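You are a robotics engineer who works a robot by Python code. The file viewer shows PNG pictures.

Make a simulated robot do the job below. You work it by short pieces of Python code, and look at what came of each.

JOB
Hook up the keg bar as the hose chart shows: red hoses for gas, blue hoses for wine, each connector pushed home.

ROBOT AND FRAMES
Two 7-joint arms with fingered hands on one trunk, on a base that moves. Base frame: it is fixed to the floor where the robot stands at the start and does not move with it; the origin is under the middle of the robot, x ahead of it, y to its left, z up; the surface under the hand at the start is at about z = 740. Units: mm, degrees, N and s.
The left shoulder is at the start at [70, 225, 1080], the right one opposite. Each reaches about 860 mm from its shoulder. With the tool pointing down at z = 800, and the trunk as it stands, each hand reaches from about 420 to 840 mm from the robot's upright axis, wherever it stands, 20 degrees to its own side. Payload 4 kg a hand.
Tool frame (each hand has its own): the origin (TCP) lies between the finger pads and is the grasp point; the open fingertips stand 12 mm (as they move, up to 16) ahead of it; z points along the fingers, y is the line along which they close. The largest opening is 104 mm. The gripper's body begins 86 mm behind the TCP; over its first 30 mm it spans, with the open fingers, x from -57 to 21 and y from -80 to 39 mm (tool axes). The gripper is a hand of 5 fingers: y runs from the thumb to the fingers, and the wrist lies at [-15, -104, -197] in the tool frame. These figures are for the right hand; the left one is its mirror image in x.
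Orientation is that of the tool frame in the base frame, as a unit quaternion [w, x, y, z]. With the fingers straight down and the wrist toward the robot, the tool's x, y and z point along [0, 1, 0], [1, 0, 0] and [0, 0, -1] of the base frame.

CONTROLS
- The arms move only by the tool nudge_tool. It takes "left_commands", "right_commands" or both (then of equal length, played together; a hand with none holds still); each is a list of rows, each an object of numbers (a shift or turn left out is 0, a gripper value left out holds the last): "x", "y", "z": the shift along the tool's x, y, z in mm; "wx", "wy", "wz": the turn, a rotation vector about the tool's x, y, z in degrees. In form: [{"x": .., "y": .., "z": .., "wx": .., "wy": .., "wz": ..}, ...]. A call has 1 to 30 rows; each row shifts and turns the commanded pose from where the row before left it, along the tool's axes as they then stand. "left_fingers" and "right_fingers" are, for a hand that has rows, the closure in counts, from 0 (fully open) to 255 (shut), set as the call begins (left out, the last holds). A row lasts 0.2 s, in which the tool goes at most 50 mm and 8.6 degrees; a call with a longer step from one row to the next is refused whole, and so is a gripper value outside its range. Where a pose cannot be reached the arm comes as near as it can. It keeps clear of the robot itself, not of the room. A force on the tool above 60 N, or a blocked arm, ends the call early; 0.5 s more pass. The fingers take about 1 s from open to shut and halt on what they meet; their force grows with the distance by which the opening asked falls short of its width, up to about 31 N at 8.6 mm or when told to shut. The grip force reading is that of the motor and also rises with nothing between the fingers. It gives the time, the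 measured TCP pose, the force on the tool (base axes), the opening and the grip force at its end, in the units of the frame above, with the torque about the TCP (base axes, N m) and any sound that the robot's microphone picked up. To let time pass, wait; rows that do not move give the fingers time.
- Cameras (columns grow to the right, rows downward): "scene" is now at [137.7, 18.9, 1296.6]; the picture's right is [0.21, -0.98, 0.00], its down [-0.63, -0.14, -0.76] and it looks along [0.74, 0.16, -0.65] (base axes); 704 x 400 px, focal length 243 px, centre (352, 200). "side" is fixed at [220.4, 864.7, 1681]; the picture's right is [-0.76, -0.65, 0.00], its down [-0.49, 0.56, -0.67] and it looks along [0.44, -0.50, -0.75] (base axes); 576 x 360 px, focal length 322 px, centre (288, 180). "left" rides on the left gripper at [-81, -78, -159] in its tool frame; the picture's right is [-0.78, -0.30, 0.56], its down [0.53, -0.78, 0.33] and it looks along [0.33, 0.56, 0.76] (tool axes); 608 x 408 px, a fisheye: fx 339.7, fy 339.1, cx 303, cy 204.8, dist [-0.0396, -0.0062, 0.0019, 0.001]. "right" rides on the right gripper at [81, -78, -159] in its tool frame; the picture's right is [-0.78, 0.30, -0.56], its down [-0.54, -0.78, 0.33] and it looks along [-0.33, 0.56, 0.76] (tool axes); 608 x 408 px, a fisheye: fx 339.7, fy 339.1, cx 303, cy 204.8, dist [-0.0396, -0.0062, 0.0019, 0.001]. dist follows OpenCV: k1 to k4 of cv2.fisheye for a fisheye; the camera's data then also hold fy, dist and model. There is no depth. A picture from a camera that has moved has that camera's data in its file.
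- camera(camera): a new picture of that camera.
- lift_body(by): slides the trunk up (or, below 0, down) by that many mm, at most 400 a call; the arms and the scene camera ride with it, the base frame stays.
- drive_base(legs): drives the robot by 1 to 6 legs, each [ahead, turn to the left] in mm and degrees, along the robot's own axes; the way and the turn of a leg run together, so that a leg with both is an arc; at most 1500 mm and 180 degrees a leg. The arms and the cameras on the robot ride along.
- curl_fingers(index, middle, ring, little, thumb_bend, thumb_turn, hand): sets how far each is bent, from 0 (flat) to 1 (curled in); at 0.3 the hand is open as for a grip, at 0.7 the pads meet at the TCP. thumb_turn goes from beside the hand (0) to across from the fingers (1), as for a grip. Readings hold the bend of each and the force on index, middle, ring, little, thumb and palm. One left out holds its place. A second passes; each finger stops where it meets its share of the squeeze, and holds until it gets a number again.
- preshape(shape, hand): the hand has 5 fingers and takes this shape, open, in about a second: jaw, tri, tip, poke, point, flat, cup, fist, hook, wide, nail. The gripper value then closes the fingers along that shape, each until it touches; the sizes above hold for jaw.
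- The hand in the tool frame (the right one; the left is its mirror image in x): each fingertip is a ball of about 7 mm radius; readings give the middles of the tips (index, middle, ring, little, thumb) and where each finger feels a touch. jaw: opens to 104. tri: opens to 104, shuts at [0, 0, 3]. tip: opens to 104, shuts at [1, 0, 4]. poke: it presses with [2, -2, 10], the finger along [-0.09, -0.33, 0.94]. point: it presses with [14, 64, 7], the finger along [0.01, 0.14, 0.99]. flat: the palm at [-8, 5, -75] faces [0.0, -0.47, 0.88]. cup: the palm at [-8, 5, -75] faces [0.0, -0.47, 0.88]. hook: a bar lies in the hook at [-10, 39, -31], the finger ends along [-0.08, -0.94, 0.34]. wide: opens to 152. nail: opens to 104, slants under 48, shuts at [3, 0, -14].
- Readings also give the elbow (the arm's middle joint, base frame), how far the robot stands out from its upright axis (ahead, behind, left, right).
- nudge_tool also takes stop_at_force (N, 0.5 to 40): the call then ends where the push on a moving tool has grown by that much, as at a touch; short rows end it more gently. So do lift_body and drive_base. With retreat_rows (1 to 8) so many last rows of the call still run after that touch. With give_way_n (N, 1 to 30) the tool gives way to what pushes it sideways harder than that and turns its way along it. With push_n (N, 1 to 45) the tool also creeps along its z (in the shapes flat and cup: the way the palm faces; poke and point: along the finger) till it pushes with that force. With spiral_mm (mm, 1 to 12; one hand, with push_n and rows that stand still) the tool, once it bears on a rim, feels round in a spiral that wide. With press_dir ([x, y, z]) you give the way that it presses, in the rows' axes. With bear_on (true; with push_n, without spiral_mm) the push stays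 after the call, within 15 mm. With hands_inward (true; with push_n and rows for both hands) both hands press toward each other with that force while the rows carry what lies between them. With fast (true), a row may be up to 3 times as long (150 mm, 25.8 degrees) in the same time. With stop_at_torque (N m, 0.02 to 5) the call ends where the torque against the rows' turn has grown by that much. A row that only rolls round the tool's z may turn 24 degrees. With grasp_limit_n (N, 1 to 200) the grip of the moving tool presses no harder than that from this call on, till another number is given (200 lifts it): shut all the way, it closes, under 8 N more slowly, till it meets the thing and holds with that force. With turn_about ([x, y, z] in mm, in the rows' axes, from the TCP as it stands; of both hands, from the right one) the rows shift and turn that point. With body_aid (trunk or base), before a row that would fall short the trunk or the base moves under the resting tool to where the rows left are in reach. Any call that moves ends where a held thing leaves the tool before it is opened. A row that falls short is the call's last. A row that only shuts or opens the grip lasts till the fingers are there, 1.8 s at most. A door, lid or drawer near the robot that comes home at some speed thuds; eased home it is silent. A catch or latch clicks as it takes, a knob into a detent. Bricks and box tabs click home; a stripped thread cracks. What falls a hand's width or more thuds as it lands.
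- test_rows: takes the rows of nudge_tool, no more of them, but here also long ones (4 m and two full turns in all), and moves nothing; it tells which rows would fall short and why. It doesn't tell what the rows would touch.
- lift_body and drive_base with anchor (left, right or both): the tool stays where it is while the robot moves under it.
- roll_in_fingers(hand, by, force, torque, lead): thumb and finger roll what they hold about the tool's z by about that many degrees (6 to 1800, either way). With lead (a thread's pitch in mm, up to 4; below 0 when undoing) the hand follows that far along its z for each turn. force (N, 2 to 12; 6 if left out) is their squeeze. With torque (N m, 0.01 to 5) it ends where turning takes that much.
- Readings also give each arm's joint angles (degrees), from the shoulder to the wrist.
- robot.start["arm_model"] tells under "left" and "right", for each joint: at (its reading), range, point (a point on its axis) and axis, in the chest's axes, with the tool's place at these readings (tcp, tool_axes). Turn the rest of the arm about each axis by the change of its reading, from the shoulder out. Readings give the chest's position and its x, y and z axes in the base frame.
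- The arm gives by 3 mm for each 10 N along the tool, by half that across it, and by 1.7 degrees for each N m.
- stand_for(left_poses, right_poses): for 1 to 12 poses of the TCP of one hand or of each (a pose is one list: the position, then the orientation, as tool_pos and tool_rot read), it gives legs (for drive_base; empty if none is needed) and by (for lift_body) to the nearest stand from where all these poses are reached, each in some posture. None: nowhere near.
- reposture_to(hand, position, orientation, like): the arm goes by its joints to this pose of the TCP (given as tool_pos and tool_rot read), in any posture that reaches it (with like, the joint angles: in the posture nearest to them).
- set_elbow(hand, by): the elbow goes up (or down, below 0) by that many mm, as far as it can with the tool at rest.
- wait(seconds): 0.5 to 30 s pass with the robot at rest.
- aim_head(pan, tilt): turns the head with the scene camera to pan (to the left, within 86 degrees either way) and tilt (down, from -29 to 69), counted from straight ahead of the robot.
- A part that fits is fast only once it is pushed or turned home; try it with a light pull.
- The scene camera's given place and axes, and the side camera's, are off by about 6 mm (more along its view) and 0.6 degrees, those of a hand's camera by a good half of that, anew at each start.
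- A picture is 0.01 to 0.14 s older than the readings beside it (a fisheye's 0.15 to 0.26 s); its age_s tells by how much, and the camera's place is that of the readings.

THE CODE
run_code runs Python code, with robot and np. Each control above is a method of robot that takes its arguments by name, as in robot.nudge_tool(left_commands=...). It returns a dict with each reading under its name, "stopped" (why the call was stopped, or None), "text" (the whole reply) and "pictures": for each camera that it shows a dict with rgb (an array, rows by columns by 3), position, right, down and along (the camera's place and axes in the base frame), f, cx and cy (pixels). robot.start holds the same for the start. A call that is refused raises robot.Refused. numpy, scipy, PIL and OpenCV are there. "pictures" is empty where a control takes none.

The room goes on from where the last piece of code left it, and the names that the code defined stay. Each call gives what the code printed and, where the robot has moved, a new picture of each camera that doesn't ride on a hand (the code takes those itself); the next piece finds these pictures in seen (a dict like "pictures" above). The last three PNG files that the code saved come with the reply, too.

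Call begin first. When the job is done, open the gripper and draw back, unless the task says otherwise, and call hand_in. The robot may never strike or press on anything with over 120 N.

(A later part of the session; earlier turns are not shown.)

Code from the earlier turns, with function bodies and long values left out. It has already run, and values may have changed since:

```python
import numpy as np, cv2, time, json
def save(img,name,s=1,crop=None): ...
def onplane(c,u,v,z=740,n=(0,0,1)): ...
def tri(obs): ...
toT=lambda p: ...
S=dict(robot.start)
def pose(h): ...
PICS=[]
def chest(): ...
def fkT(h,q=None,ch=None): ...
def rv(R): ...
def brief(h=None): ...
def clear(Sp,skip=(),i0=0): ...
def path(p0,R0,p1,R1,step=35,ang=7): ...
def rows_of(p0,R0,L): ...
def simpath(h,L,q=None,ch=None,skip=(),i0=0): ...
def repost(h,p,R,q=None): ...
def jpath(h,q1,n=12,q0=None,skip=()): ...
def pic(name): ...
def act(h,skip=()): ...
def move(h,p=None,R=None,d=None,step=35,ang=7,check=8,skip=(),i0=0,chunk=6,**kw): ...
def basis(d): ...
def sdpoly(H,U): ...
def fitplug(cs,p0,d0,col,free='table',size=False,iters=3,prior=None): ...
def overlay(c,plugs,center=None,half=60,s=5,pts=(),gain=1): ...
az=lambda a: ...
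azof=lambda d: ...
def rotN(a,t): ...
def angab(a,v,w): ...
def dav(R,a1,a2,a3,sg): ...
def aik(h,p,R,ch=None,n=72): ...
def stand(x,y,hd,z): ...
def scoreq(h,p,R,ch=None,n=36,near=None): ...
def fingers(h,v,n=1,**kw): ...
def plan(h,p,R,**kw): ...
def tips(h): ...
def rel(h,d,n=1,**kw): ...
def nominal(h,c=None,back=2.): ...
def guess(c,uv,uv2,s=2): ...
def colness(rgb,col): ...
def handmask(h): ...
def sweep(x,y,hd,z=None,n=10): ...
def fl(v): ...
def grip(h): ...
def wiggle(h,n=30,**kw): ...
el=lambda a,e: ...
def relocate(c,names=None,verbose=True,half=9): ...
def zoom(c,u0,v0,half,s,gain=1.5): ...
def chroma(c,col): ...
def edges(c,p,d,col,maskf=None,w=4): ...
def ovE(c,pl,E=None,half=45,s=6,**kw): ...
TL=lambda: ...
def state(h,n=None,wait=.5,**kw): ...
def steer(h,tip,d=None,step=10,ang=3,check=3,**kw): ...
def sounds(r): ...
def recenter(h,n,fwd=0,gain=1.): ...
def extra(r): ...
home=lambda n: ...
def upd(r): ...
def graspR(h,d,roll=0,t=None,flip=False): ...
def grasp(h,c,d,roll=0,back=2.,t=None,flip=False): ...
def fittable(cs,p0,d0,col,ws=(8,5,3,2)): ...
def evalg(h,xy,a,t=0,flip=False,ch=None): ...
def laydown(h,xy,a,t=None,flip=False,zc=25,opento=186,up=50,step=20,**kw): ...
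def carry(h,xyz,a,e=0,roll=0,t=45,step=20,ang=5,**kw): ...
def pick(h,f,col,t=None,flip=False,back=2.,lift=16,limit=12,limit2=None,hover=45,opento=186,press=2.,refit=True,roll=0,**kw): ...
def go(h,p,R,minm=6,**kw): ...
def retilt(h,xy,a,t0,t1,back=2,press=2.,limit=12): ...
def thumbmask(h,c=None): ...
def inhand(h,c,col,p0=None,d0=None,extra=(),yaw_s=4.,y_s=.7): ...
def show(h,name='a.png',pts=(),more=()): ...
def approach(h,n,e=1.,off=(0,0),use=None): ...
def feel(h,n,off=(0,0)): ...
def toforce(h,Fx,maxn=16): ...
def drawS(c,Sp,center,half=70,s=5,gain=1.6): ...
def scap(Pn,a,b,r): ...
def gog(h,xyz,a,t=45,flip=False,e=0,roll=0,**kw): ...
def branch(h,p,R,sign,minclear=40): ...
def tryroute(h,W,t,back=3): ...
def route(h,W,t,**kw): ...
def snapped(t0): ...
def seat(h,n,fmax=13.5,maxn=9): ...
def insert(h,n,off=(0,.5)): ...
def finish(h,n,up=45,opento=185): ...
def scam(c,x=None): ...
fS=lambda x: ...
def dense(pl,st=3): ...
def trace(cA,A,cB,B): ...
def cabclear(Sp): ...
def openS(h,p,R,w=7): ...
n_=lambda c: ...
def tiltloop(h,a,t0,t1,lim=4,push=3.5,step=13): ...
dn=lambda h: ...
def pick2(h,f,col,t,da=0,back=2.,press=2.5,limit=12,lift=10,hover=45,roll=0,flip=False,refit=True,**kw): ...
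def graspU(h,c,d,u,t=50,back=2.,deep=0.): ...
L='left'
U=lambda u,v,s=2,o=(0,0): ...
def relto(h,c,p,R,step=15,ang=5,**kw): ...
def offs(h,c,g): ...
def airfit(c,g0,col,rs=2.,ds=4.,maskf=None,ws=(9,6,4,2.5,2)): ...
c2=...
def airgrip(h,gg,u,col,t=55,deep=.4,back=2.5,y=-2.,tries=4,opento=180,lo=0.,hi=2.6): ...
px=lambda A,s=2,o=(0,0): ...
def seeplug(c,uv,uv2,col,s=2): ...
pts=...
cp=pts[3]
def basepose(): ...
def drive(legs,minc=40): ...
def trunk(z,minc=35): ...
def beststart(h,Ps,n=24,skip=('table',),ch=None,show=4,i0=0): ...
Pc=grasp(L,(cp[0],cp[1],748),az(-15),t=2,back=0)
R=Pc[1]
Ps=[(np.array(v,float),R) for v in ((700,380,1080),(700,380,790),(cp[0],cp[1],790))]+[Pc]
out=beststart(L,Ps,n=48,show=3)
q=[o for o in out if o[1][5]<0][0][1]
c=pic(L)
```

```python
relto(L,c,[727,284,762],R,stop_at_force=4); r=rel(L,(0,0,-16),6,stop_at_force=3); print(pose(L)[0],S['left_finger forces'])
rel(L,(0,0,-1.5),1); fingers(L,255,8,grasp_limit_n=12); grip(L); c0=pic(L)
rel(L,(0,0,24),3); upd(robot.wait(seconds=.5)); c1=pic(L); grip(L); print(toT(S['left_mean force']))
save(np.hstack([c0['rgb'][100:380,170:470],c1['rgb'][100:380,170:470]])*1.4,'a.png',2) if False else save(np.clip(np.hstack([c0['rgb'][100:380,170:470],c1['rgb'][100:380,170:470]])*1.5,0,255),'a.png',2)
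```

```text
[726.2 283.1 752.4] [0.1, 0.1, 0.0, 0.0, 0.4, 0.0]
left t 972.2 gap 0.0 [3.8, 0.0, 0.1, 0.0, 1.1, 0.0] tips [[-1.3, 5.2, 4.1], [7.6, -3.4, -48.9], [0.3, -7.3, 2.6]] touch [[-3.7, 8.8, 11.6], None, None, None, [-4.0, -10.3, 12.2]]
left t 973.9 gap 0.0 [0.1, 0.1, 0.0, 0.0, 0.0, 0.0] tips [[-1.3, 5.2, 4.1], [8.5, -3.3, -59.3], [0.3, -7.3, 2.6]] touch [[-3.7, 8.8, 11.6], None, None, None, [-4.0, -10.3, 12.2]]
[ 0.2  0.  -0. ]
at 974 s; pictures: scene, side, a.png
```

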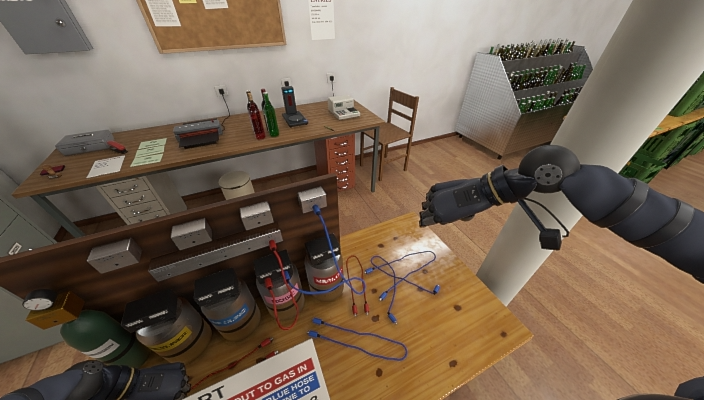

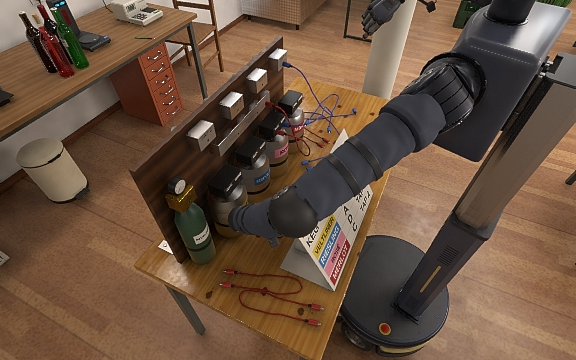

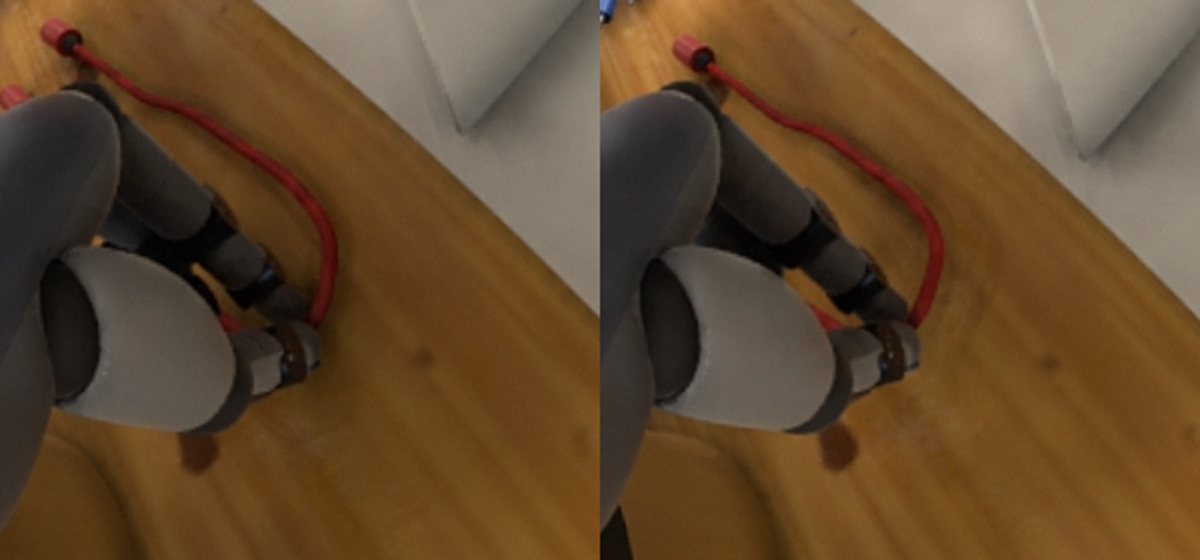

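```python
move(L,(cp[0],cp[1],795),R,check=10,skip=('table',)); move(L,(700,390,810),R,check=10,chunk=3); move(L,(700,400,1080),R,step=25,check=10,chunk=3); brief(L)
upd(robot.wait(seconds=1)); c=pic(L); save(c,'a.png',1.5)
for z,ro,t,a in ((1300,-40,20,10),(1300,-50,0,20),(1300,0,50,20),(1330,-50,0,0),(1330,-50,0,-30),(1330,-30,30,0)):
    print(z,ro,t,a,[ (round(s_[0]),None if s_[1] is None else s_[1].round().astype(int).tolist()) for s_ in [scoreq(L,np.array([700,y_,z]),graspR(L,az(a),ro,t=t),ch=stand(170,0,0,1430),near=np.array(S['left_joint angles'])) for y_ in (0,-100)]])
```

```text
left p [ 701.2  401.2 1081. ] F [ 0.6 -0.4 -0.3] gap 0.0 ff [0.0, 0.0, 0.0, 0.0, 0.0, 0.1] q [45, 106, -66, 100, 137, -75, -109] el [ 445.  525. 1391.]
1300 -40 20 10 [(29, [44, 37, -42, 115, 75, -39, -27]), (34, [43, 17, -42, 110, 54, -47, -20])]
1300 -50 0 20 [(36, [54, 45, -59, 108, 118, -21, -49]), (40, [50, 26, -54, 104, 80, -26, -21])]
1300 0 50 20 [(21, [64, 21, -62, 123, 25, -87, -7]), (32, [86, 9, -85, 110, 30, -81, 15])]
1330 -50 0 0 [(45, [45, 22, -26, 91, 111, -67, -53]), (43, [56, 20, -48, 88, 117, -49, -55])]
1330 -50 0 -30 [(20, [69, 18, -54, 55, 144, -93, -79]), (26, [69, 3, -49, 47, 134, -89, -78])]
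1330 -30 30 0 [(29, [54, 36, -44, 115, 75, -48, -31]), (34, [52, 15, -43, 110, 57, -57, -26])]
at 982 s; pictures: scene, side, a.png
```

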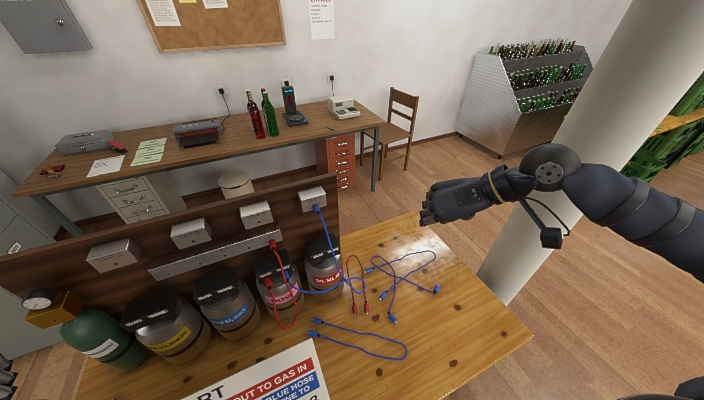

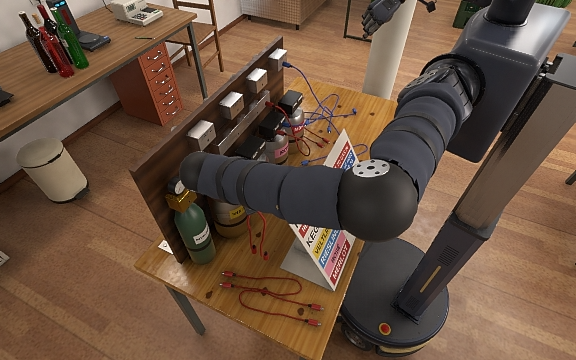

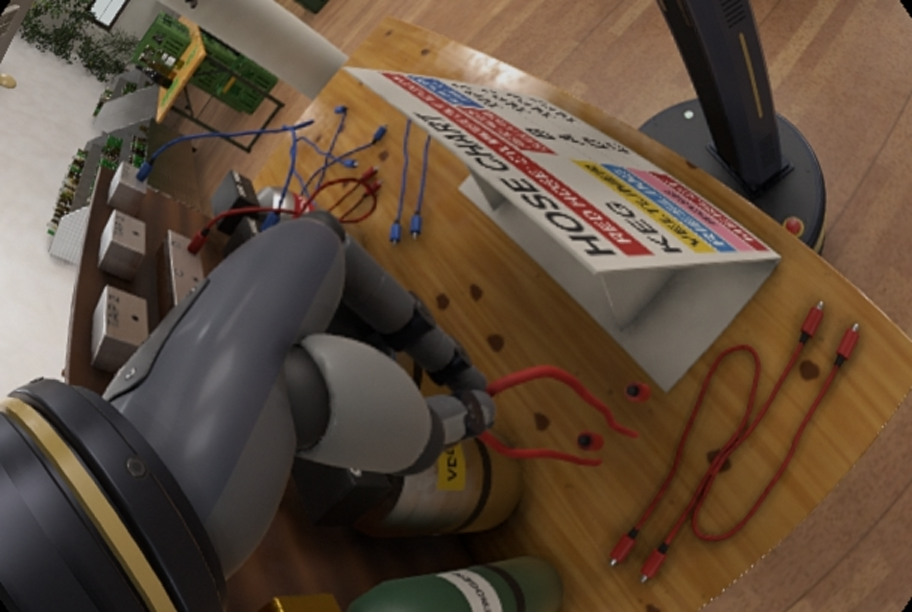

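```python
trunk(1430); move(L,(730,330,1340),graspR(L,az(-10),-50,t=0),step=25,ang=6); brief(L)
drive([[0,14.6],[-112,0]]); brief()
move(L,(700,20,1330),graspR(L,az(0),-50,t=0),step=20,ang=5); brief(L)
h='right'; D0=np.array([720,-20,1090.]); P=graspU(h,D0+[0,-90,0],(0,0,-1),az(-70),t=55); plan(h,*P)
```

```text
chest 1433.0 None
left p [ 728.   329.6 1340.2] F [-0.4  0.3 -0.6] gap 0.0 ff [0.0, 0.0, 0.1, 0.0, 0.0, 0.0] q [154, 105, -145, 83, 164, -101, -84] el [ 472.  515. 1359.]
sweep (192.8, 'taps', 0, 'right') to 173 1 0
base [ 172.2    1.4   -0.4 1431.9] None
left p [ 521.8  429.3 1340.2] F [0.4 0.5 0.3] gap 0.0 ff [0.1, 0.0, 0.1, 0.0, 0.0, 0.0] q [154, 105, -145, 83, 164, -101, -84] el [ 225.  548. 1357.]
right p [ 638.1 -263.8 1279.4] F [-0.3 -0.   0.9] gap 31.1 ff [0.0, 0.0, 0.0, 0.0, 0.1, 0.0] q [50, 79, -41, 122, 103, -58, -63] el [ 304. -546. 1396.]
  >> 994.1 ['left hand out of reach, approached as far as the arm can: row 2 (row 2: joint 3, 5 at its end (1 is at the shoulder); short by 10.0 mm and 0.0 degrees)']
  >> 995.0 ['left hand out of reach, approached as far as the arm can: row 1 (row 1: joint 3, 5 at its end (1 is at the shoulder); short by 10.0 mm and 0.0 degrees)']
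  >> 995.7 ['left hand out of reach, approached as far as the arm can: row 1 (row 1: joint 3, 5 at its end (1 is at the shoulder); short by 11.0 mm and 0.0 degrees)']
  >> 996.3 ['left hand out of reach, approached as far as the arm can: row 1 (row 1: joint 3, 5 at its end (1 is at the shoulder); short by 11.0 mm and 0.0 degrees)']
off [-162.8  356.2   10.1] 4.8 ['left hand out of reach, approached as far as the arm can: row 1 (row 1: joint 3, 5 at its end (1 is at the shoulder); short by 11.0 mm and 0.0 degrees)']
left p [ 537.2  376.2 1340.1] F [ 0.  -0.3 -0.2] gap 0.0 ff [0.1, 0.1, 0.0, 0.0, 0.0, 0.0] q [153, 104, -146, 93, 164, -90, -84] el [ 226.  547. 1364.]
right plan {'ok': True, 'clear': (90.1, 'plugs', 7), 'self': 191, 'pair': 514, 'margin': 23, 'q': array([ 42.3,  44.6, -54.6,  94. ,  78.3, -44.4,  22.1])} best (45.0, array([ 36.4,  40.9, -45.1,  94. ,  74.4, -50.2,  20.2]))
at 996 s; pictures: scene, side
```

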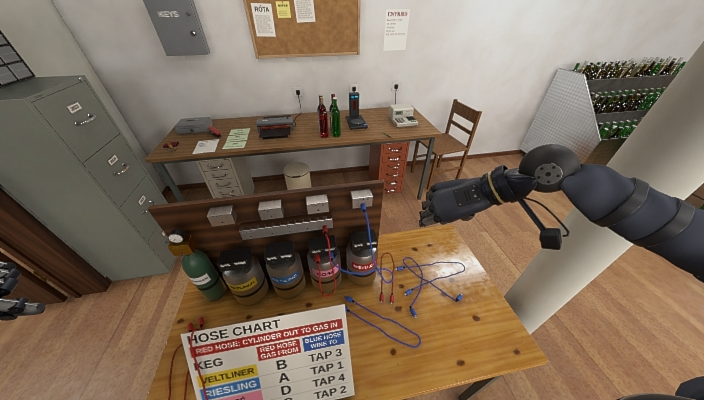

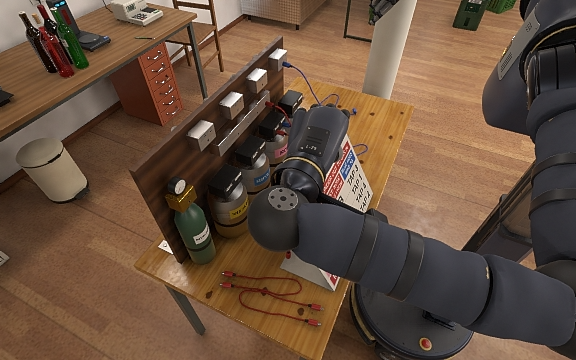

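```python
def move(h,p=None,R=None,d=None,step=35,ang=7,check=8,skip=(),i0=0,chunk=6,**kw):
    p0,R0=pose(h)
    p=p0.copy() if p is None else np.array(p,float)
    if d is not None: p=p+np.array(d,float)
    R=R0 if R is None else R
    Lp=path(p0,R0,p,R,step,ang); rows=rows_of(p0,R0,Lp)
    for i in range(0,len(rows),chunk):
        if check is not None:
            s=simpath(h,Lp[i:],skip=skip,i0=i0)
            if s['clear'][0]<check or s['pair']<8: raise Exception('clearance at row %d %s'%(i,s))
        r=upd(robot.nudge_tool(**{h+'_commands':rows[i:i+chunk]},**kw))
        if r['stopped']: print('STOP',r['stopped']); return r
        if 'out of reach' in r['text'] and np.linalg.norm(pose(h)[0]-Lp[min(i+chunk,len(Lp))-1][0])>8: brief(h); raise Exception('out of reach')
    e=pose(h)[0]-p; ea=np.degrees(np.linalg.norm(rv(R.T@pose(h)[1])))
    if np.linalg.norm(e)>4 or ea>2: print('off',e,round(ea,1))
    return r
PA=(np.array([700,20,1330.]),graspR(L,az(0),-50,t=0)); sc_,q=scoreq(L,*PA,near=np.array([45,22,-26,91,111,-67,-53])); print(sc_,q,jpath(L,q))
q0=np.array(S['left_joint angles']); print([fkT(L,q0+(q-q0)*s)[0].round().tolist() for s in np.linspace(0,1,6)])
```

```text
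45.0 [ 43.7  23.3 -23.2  91.3 111.8 -69.7 -53.6] ((213.9, 'chart', 25), 140, 234)
[[537.0, 376.0, 1340.0], [579.0, 370.0, 1360.0], [636.0, 296.0, 1360.0], [672.0, 179.0, 1343.0], [682.0, 68.0, 1334.0], [700.0, 20.0, 1330.0]]
at 996 s; pictures: none, as the robot has not moved
```

```python
repost(L,*PA,q); fingers(h,160,1); move(h,*graspU(h,D0+[-10,-100,10],(0,0,-1),az(-70),t=55)); upd(robot.wait(seconds=2)); brief()
cr=relocate(pic(h)); cs=scam(pic('scene')); save(cr,'a.png',2); save(cs,'b.png',5,crop=(230,170,390,330))
```

```text
left p [ 700.    20.5 1330.1] F [ 0.4  0.3 -1. ] gap 0.0 ff [0.1, 0.0, 0.0, 0.1, 0.0, 0.0] q [69, 44, -69, 91, 155, -47, -78] el [ 480.  438. 1347.]
right p [ 709.3 -122.5 1105.8] F [-0.7  0.3  0.2] gap 39.4 ff [0.0, 0.1, 0.1, 0.0, 0.1, 0.1] q [42, 48, -54, 98, 78, -45, 24] el [ 400. -459. 1264.]
reloc right ['T2', 'T3', 'A', 'B', 'C'] [-0.6  0.3 -0.3] [-0.  1.  1.] rms 0.11
at 1008 s; pictures: scene, side, a.png, b.png
```

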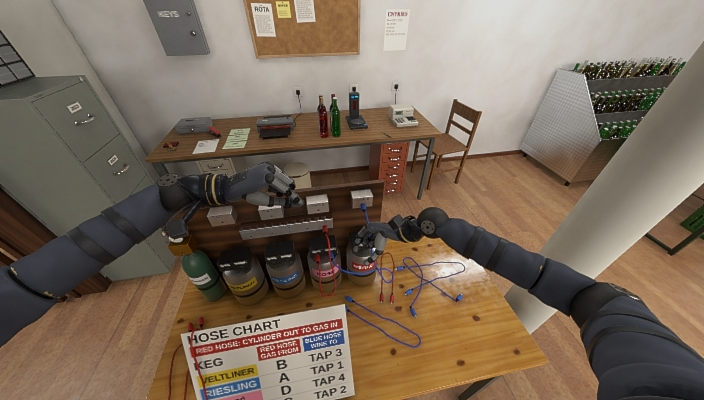

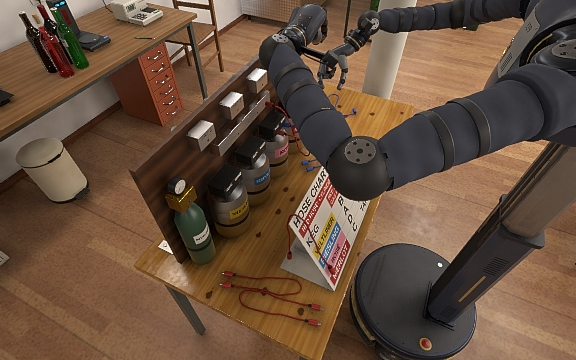

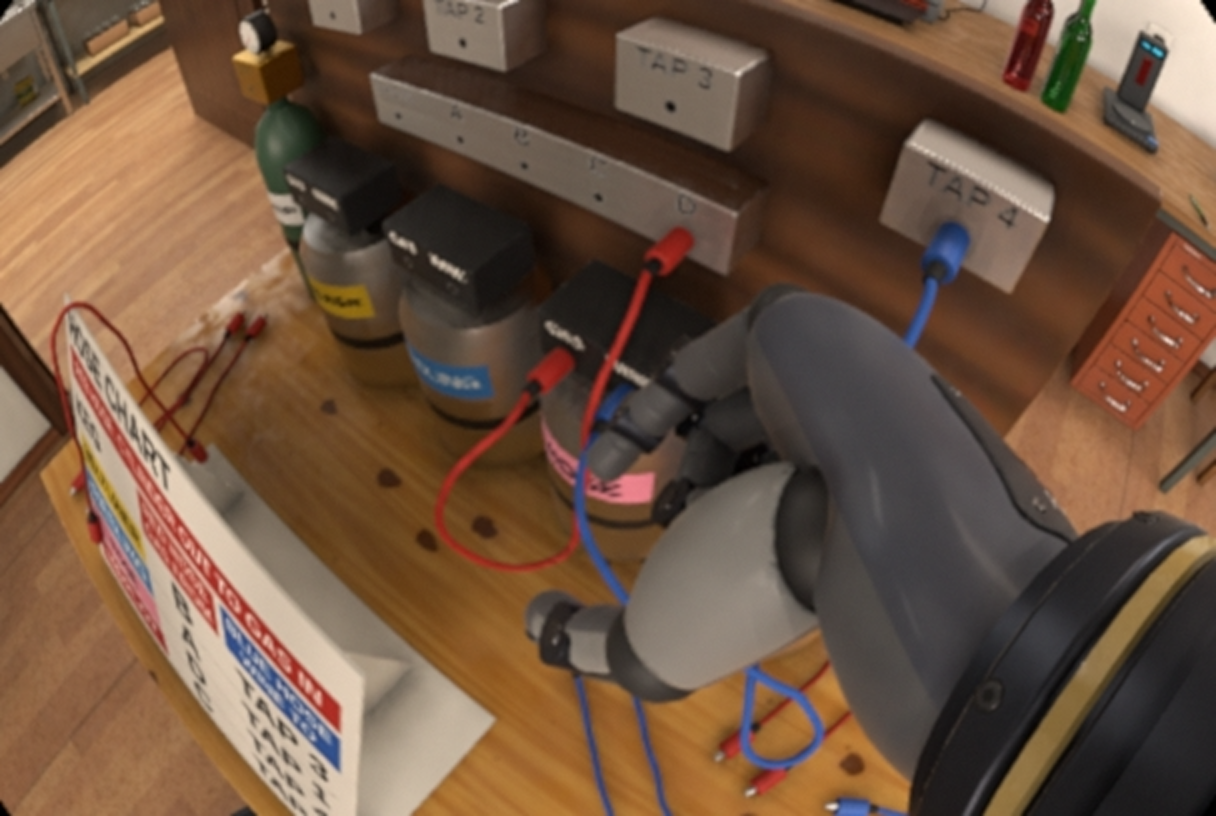

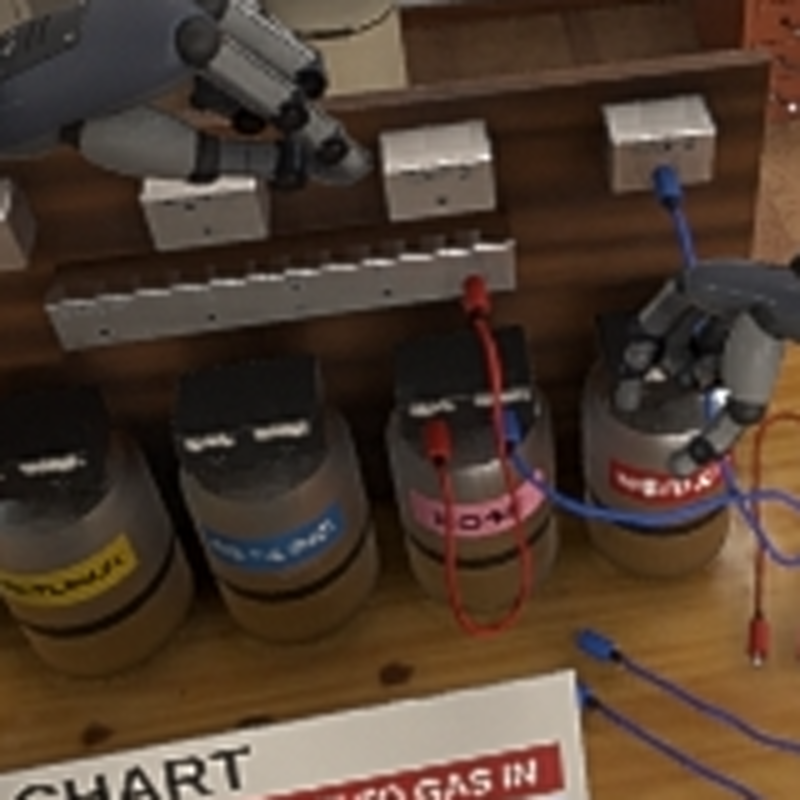

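```python
c_r=cr; fingers(L,160,1)
P=(np.array([720,330,1130.]),graspR(L,az(0),-10,t=10)); go(L,*P); upd(robot.wait(seconds=.6)); cl=relocate(pic(L)); save(cl,'a.png',2); cs=scam(pic('scene')); save(cs,'b.png',6,crop=(140,290,260,400)); save(c_r,'c.png',5,crop=(0,130,150,300))
```

```text
off [-4.5 -0.5 -0.7] 0.1
at [ 715.  330. 1129.] q [57, 62, -63, 75, 124, -69, -94] el [ 389.  506. 1346.] ((123.1, 'cyl', 7), (220.3, 'cyl', 20))
reloc left ['W2', 'G1'] [0.1 0.2 0.9] [-5. -1.  3.] rms 0.10
at 1013 s; pictures: scene, side, a.png, b.png, c.png
```

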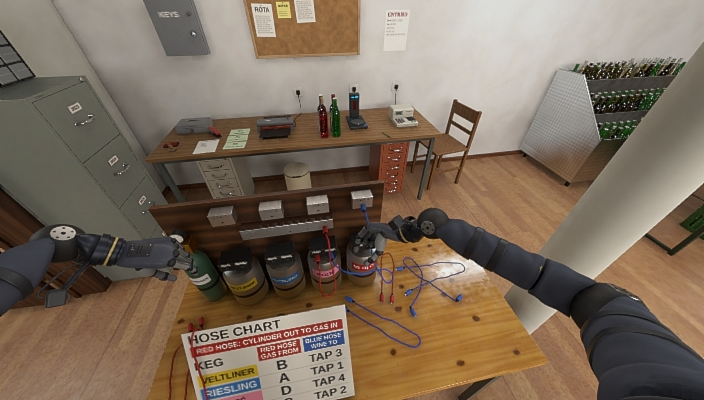

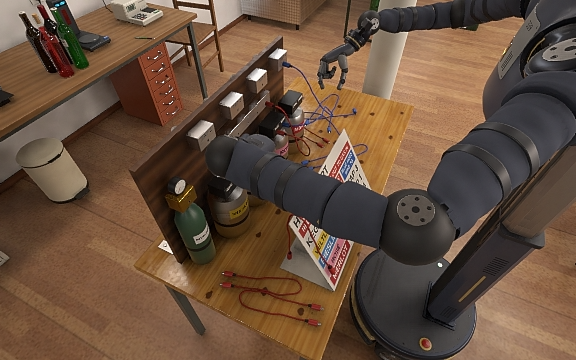

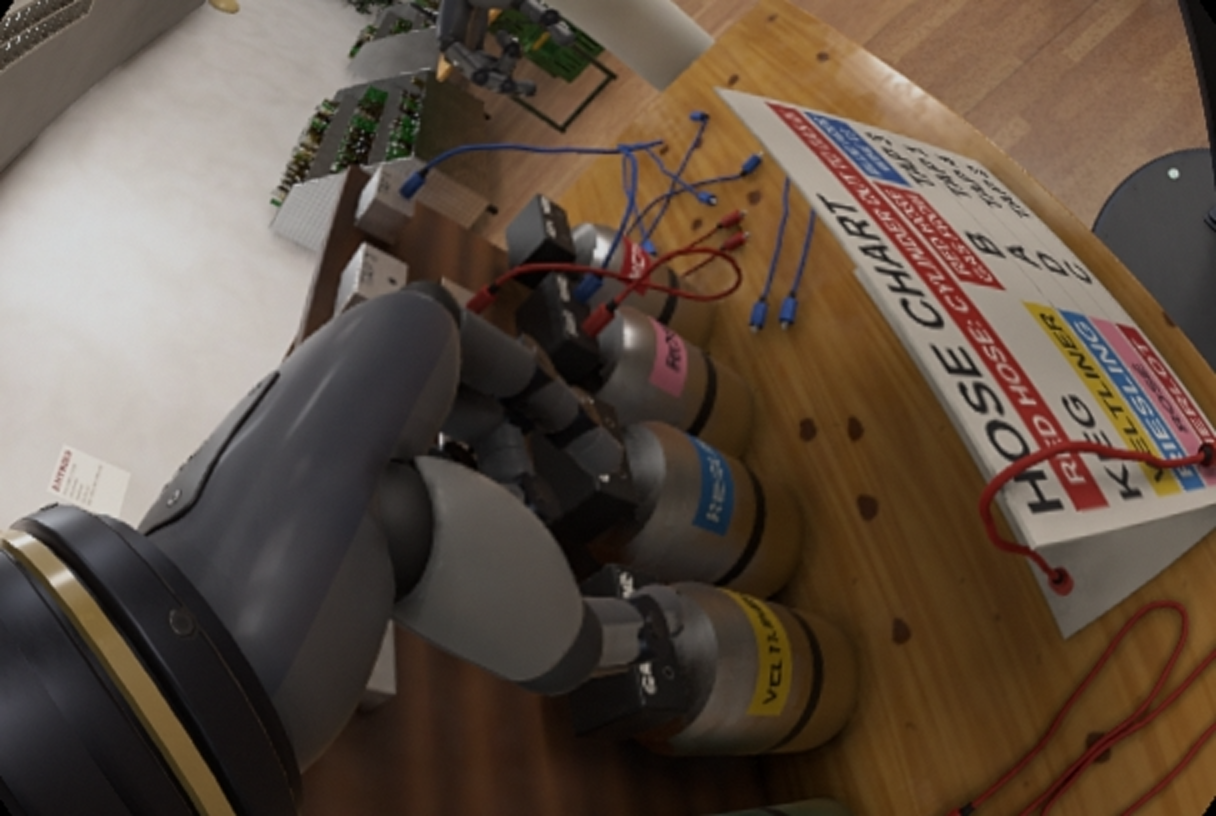

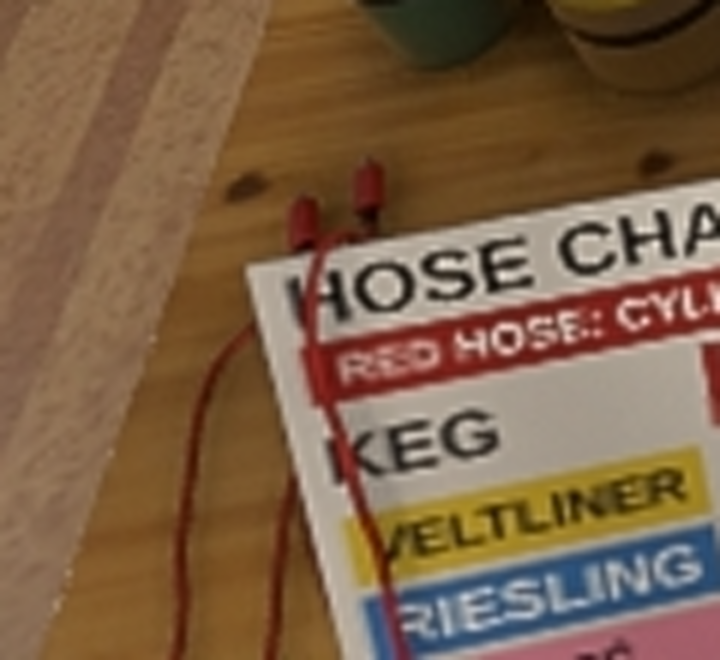

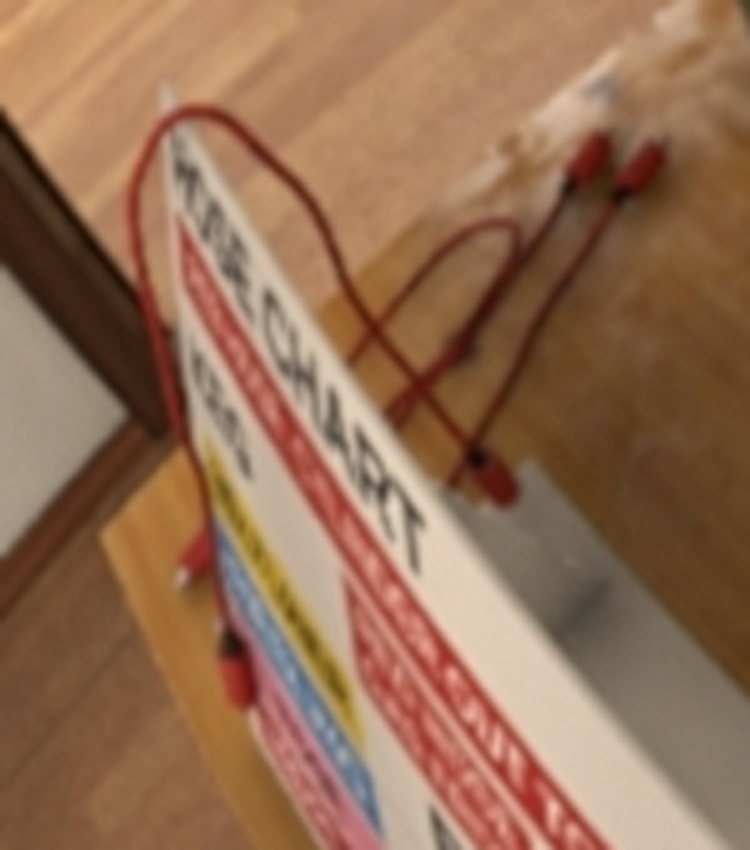

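```python
A_=px([(1055,570),(1030,553),(1003,545),(987,520),(990,492),(1020,465),(1060,447),(1100,448),(1140,460),(1170,464),(1200,458)])
B_=px([(478,455),(420,380),(350,295),(310,205),(260,148),(205,112),(165,125),(133,200),(148,310),(182,440),(208,520),(228,635)],5,(0,130))
T_=trace(cl,A_,c_r,B_); print(T_[::2].round().tolist())
print(tri([(cl,*U(1060,583)),(c_r,*U(497,481,5,(0,130)))]))
print('corner',tri([(cl,*U(1031,547)),(c_r,*U(165,85,5,(0,130))),(cs,*U(247,266,6,(140,290)))]),tri([(cl,*U(717,88)),(c_r,*U(362,674))]))
```

```text
[[642.0, 324.0, 803.0], [643.0, 321.0, 833.0], [642.0, 332.0, 904.0], [646.0, 331.0, 926.0], [648.0, 329.0, 942.0], [648.0, 322.0, 947.0], [641.0, 331.0, 989.0], [636.0, 331.0, 1002.0], [630.0, 331.0, 1006.0], [623.0, 331.0, 1009.0], [617.0, 330.0, 1006.0], [611.0, 330.0, 1003.0], [604.0, 331.0, 1000.0], [597.0, 331.0, 993.0], [591.0, 331.0, 982.0], [584.0, 331.0, 968.0], [578.0, 334.0, 957.0], [571.0, 335.0, 939.0], [563.0, 336.0, 919.0], [552.0, 336.0, 895.0], [540.0, 334.0, 867.0], [525.0, 333.0, 843.0]]
(array([642.4, 329. , 780.4]), [0.4, 0.4])
corner (array([ 629.9,  360.8, 1006.2]), [0.6, 0.8, 0.8]) (array([ 627.1,  -57.8, 1005.3]), [1.2, 1.2])
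at 1013 s; pictures: none, as the robot has not moved
```

```python
cpt=np.array([645,331,920.])
for ua in (45,60,75,90):
  for t in (25,35,45):
    p,R=graspU(L,cpt,(0,0,-1),az(ua),t=t,back=0); p=cpt+10*R[:,2]; sc_,q=scoreq(L,p,R,near=np.array(S['left_joint angles'])); print(ua,t,clear(openS(L,p,R,10)),round(sc_),q.round())
```

```text
Traceback (most recent call last):
  File "code171", line 4, in <module>
    p,R=graspU(L,cpt,(0,0,-1),az(ua),t=t,back=0); p=cpt+10*R[:,2]; sc_,q=scoreq(L,p,R,near=np.array(S['left_joint angles'])); print(ua,t,clear(openS(L,p,R,10)),round(sc_),q.round())
                                                                                                                                                                           ^^^^^^^
AttributeError: 'NoneType' object has no attribute 'round'
at 1013 s; pictures: none, as the robot has not moved
```

```python
rq=lambda s:(round(s[0]),None if s[1] is None else s[1].round().astype(int).tolist())
for ua in (45,60,75,90):
  for t in (25,35,45):
    p,R=graspU(L,cpt,(0,0,-1),az(ua),t=t,back=0); p=cpt+10*R[:,2]; print(ua,t,clear(openS(L,p,R,10)),rq(scoreq(L,p,R,near=np.array(S['left_joint angles']))),[rq(scoreq(L,p,R,ch=stand(*st)))[0] for st in ((172,0,0,1330),(172,0,20,1330),(172,0,20,1430),(260,0,10,1330))])
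```

```text
45 25 (10.4, 'chart', 10) (-99, None) [-99, -99, -99, 29]
45 35 (9.1, 'chart', 10) (-99, None) [32, -99, -99, 40]
45 45 (7.8, 'chart', 10) (-99, None) [44, -99, -99, 45]
60 25 (3.6, 'chart', 10) (-99, None) [36, -99, -99, 43]
60 35 (2.4, 'chart', 10) (-99, None) [45, -99, -99, 45]
60 45 (-1.6, 'chart', 11) (37, [28, 41, -40, 39, 122, -70, -56]) [45, 40, -99, 45]
75 25 (-1.6, 'chart', 10) (-99, None) [45, 32, -99, 45]
75 35 (-5.6, 'chart', 11) (39, [19, 38, -23, 41, 122, -68, -48]) [45, 45, -99, 45]
75 45 (-10.3, 'chart', 11) (45, [13, 43, -24, 56, 116, -56, -43]) [45, 45, 28, 45]
90 25 (-12.0, 'chart', 11) (43, [9, 30, 1, 45, 113, -68, -40]) [45, 45, -99, 45]
90 35 (-15.4, 'chart', 11) (45, [4, 37, -9, 58, 117, -53, -37]) [45, 45, 36, 45]
90 45 (-12.9, 'chart', 11) (45, [2, 45, -21, 69, 117, -39, -33]) [45, 45, 45, 45]
at 1013 s; pictures: none, as the robot has not moved
```

```python
cs_=[c for c in PICS if c.get('name')=='left' and abs(c['S']['t']-972.2)<.3]; print(onplane(cs_[0],*U(462,130,2,(170,100)),743))
cpt=np.array([643,331,895.]); p,R=graspU(L,cpt,(0,0,-1),az(48),t=45,back=0); p=cpt+10*R[:,2]; print(clear(openS(L,p,R,7)))
move(h,(640,-230,1230),graspR(h,az(0),t=30)); trunk(1340); fingers(L,186,1)
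Ps=[(p+az(48)*70+[0,0,170],R),(p+az(48)*50,R),(p,R)]
s=simpath(L,path(*pose(L),*Ps[0])); print(s); s=simpath(L,path(*Ps[0],*Ps[1])+path(*Ps[1],*Ps[2]),q=s['q']); print(s)
```

```text
[649.9 278.2 743. ]
(14.7, 'chart', 11)
chest 1338.0 None
{'ok': True, 'clear': (55.5, 'chart', 1), 'self': 230, 'pair': 494, 'margin': 26, 'q': array([ 62.6,  58.9, -71.9,  51.8, 138.3, -85.4, -43.6])}
{'ok': True, 'clear': (15.2, 'chart', 11), 'self': 177, 'pair': 503, 'margin': 11, 'q': array([ 44.2,  51.2, -71.8,  49. , 141.3, -71.9, -58. ])}
at 1020 s; pictures: scene, side
```

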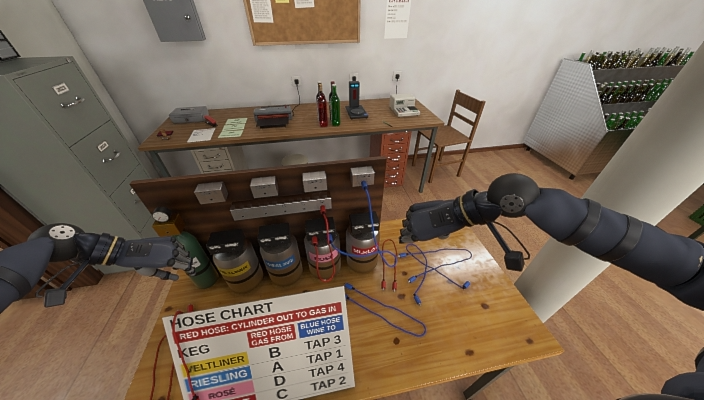

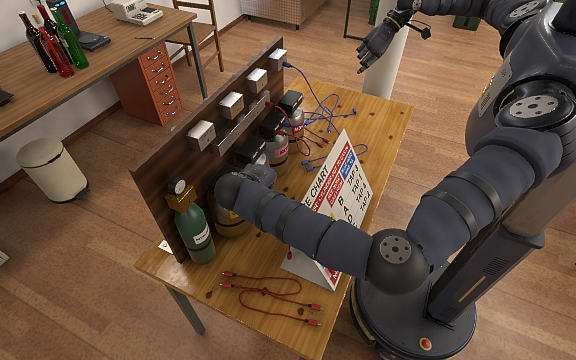

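```python
move(L,*Ps[0]); out=beststart(L,Ps,n=36,show=3,skip=(),i0=20); q=[o for o in out if o[1][5]<0][0][1]; print(jpath(L,q)); repost(L,*Ps[0],q); brief(L)
move(L,*Ps[1]); upd(robot.wait(seconds=.6)); c=pic(L); brief(L); save(overlay(c,[],center=cpt,half=120,s=4,pts=list(T_[::2])+[cpt],gain=1.3),'a.png')
```

```text
21.0 [ 64.  59. -75.  53. 140. -84. -44.] (93.8, 'chart', 20) mg 14 self 179 [ 45.  52. -75.  49. 143. -71. -59.] ((58.4, 'chart', 1), 231, 553)
20.9 [ 56.  58. -59.  53. 131. -88. -41.] (92.3, 'chart', 20) mg 14 self 178 [ 39.  50. -59.  49. 132. -74. -55.] ((58.4, 'chart', 1), 227, 553)
20.9 [ 50.  55. -45.  53. 122. -91. -38.] (90.3, 'chart', 20) mg 14 self 175 [ 33.  47. -45.  49. 121. -78. -52.] ((58.4, 'chart', 1), 221, 551)
((58.4, 'chart', 1), 231, 553)
left p [ 685.2  378.6 1057.9] F [0. 0. 0.] gap 26.5 ff [0.1, 0.1, 0.0, 0.0, 0.0, 0.0] q [62, 59, -71, 52, 138, -85, -43] el [ 410.  498. 1258.]
left p [671.4 362.6 888.7] F [0.1 0.2 0.4] gap 26.5 ff [0.0, 0.0, 0.0, 0.0, 0.1, 0.1] q [51, 36, -68, 14, 135, -89, -67] el [ 465.  406. 1173.]
at 1025 s; pictures: scene, side, a.png
```

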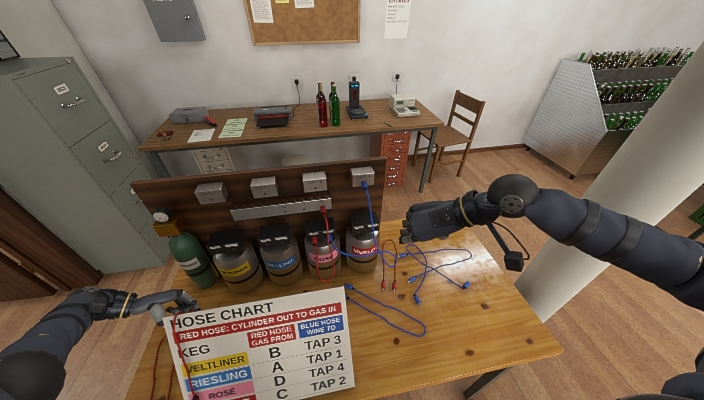

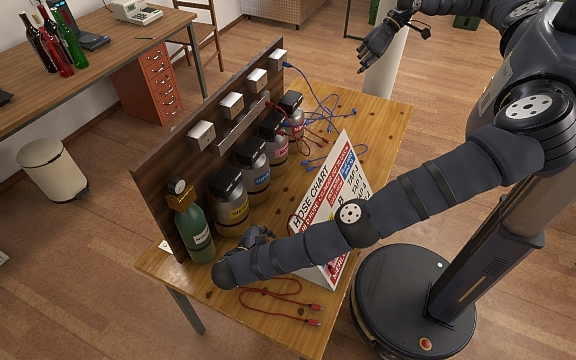

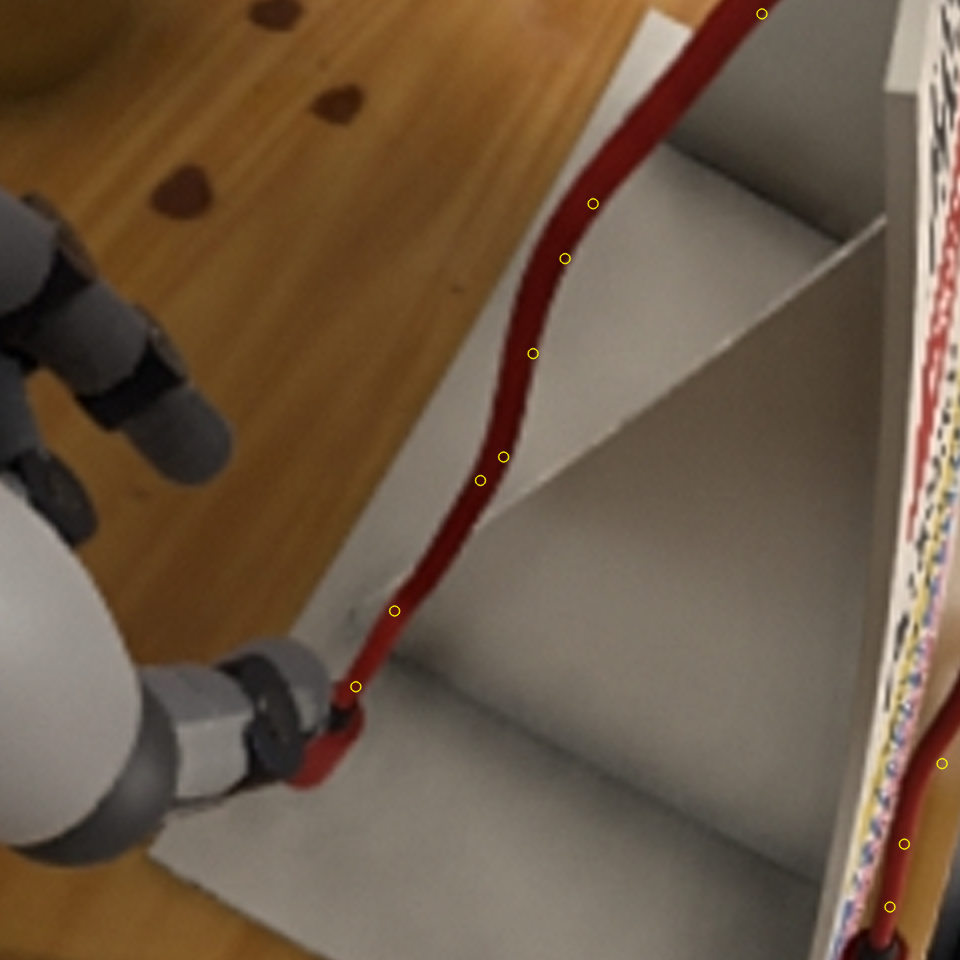

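```python
p,R=Ps[2]; p=p+2*R[:,2]; r=move(L,p,R,step=15,stop_at_force=3); upd(robot.wait(seconds=.5)); c0=pic(L)
fingers(L,255,7,grasp_limit_n=15); grip(L); c1=pic(L)
r=move(L,p+[15,10,70],graspR(L,az(48),0,t=-30),step=15,ang=5,stop_at_force=3); upd(robot.wait(seconds=.5)); c2=pic(L); brief(L)
save(np.hstack([x['rgb'][60:380,190:520] for x in (c0,c1,c2)]),'a.png',1.5)
print(np.degrees(np.linalg.norm(rv(R.T@graspR(L,az(48),0,t=-45)))))
```

```text
left t 1030.9 gap 0.0 [0.1, 0.0, 0.0, 0.0, 0.1, 0.0] tips [[-2.0, 1.7, 4.0], [8.9, -2.2, -58.9], [1.4, -7.1, 3.7]] touch [[-3.7, 8.8, 11.6], None, None, None, [-4.0, -10.3, 12.2]]
Traceback (most recent call last):
  File "code175", line 3, in <module>
    r=move(L,p+[15,10,70],graspR(L,az(48),0,t=-30),step=15,ang=5,stop_at_force=3); upd(robot.wait(seconds=.5)); c2=pic(L); brief(L)
  File "code167", line 10, in move
    if s['clear'][0]<check or s['pair']<8: raise Exception('clearance at row %d %s'%(i,s))
                                           ^^^^^^^^^^^^^^^^^^^^^^^^^^^^^^^^^^^^^^^^^^^^^^^
Exception: clearance at row 0 {'ok': True, 'clear': (-3.9, 'chart', 10), 'self': 215, 'pair': 525, 'margin': 26, 'q': array([ 48. ,  65.5, -69.9,  75.6, 129.3, -57.7, -46.7])}
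at 1031 s; pictures: scene, side
```

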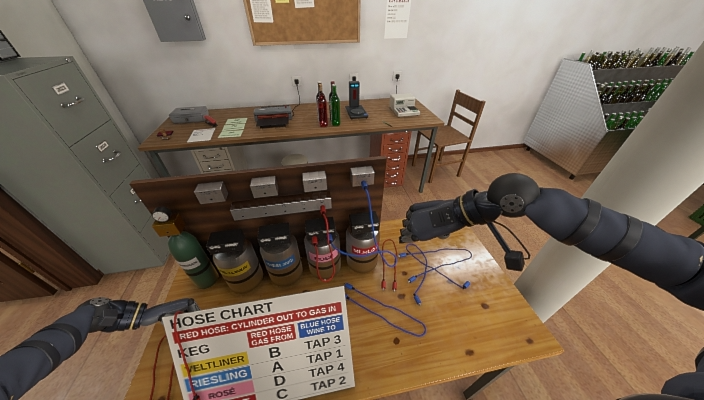

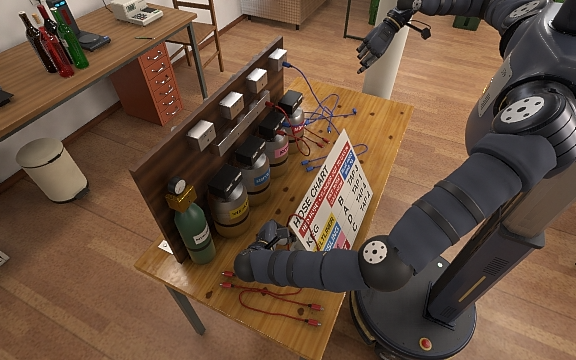

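```python
r=move(L,p+[50,20,60],graspR(L,az(48),0,t=-30),step=15,ang=5,stop_at_force=3); upd(robot.wait(seconds=.5)); c2=pic(L); brief(L)
if not r['stopped']: r=move(L,p+[70,40,190],graspR(L,az(55),0,t=-5),step=15,ang=5,stop_at_force=3); upd(robot.wait(seconds=.5)); brief(L)
c3=pic(L); save(np.hstack([x['rgb'][60:380,190:520] for x in (c0,c1,c2)]),'a.png',1.5); save(c3,'b.png',1.5)
```

```text
left p [687.  344.2 944. ] F [0.3 0.  0.1] gap 0.0 ff [0.0, 0.1, 0.0, 0.1, 0.0, 0.0] q [50, 58, -68, 63, 128, -63, -50] el [ 396.  495. 1222.]
left p [ 706.4  366.4 1077.9] F [-0.4  0.5 -0.6] gap 0.0 ff [0.1, 0.0, 0.0, 0.0, 0.1, 0.1] q [68, 75, -74, 95, 100, -51, -19] el [ 344.  541. 1301.]
at 1042 s; pictures: scene, side, a.png, b.png
```

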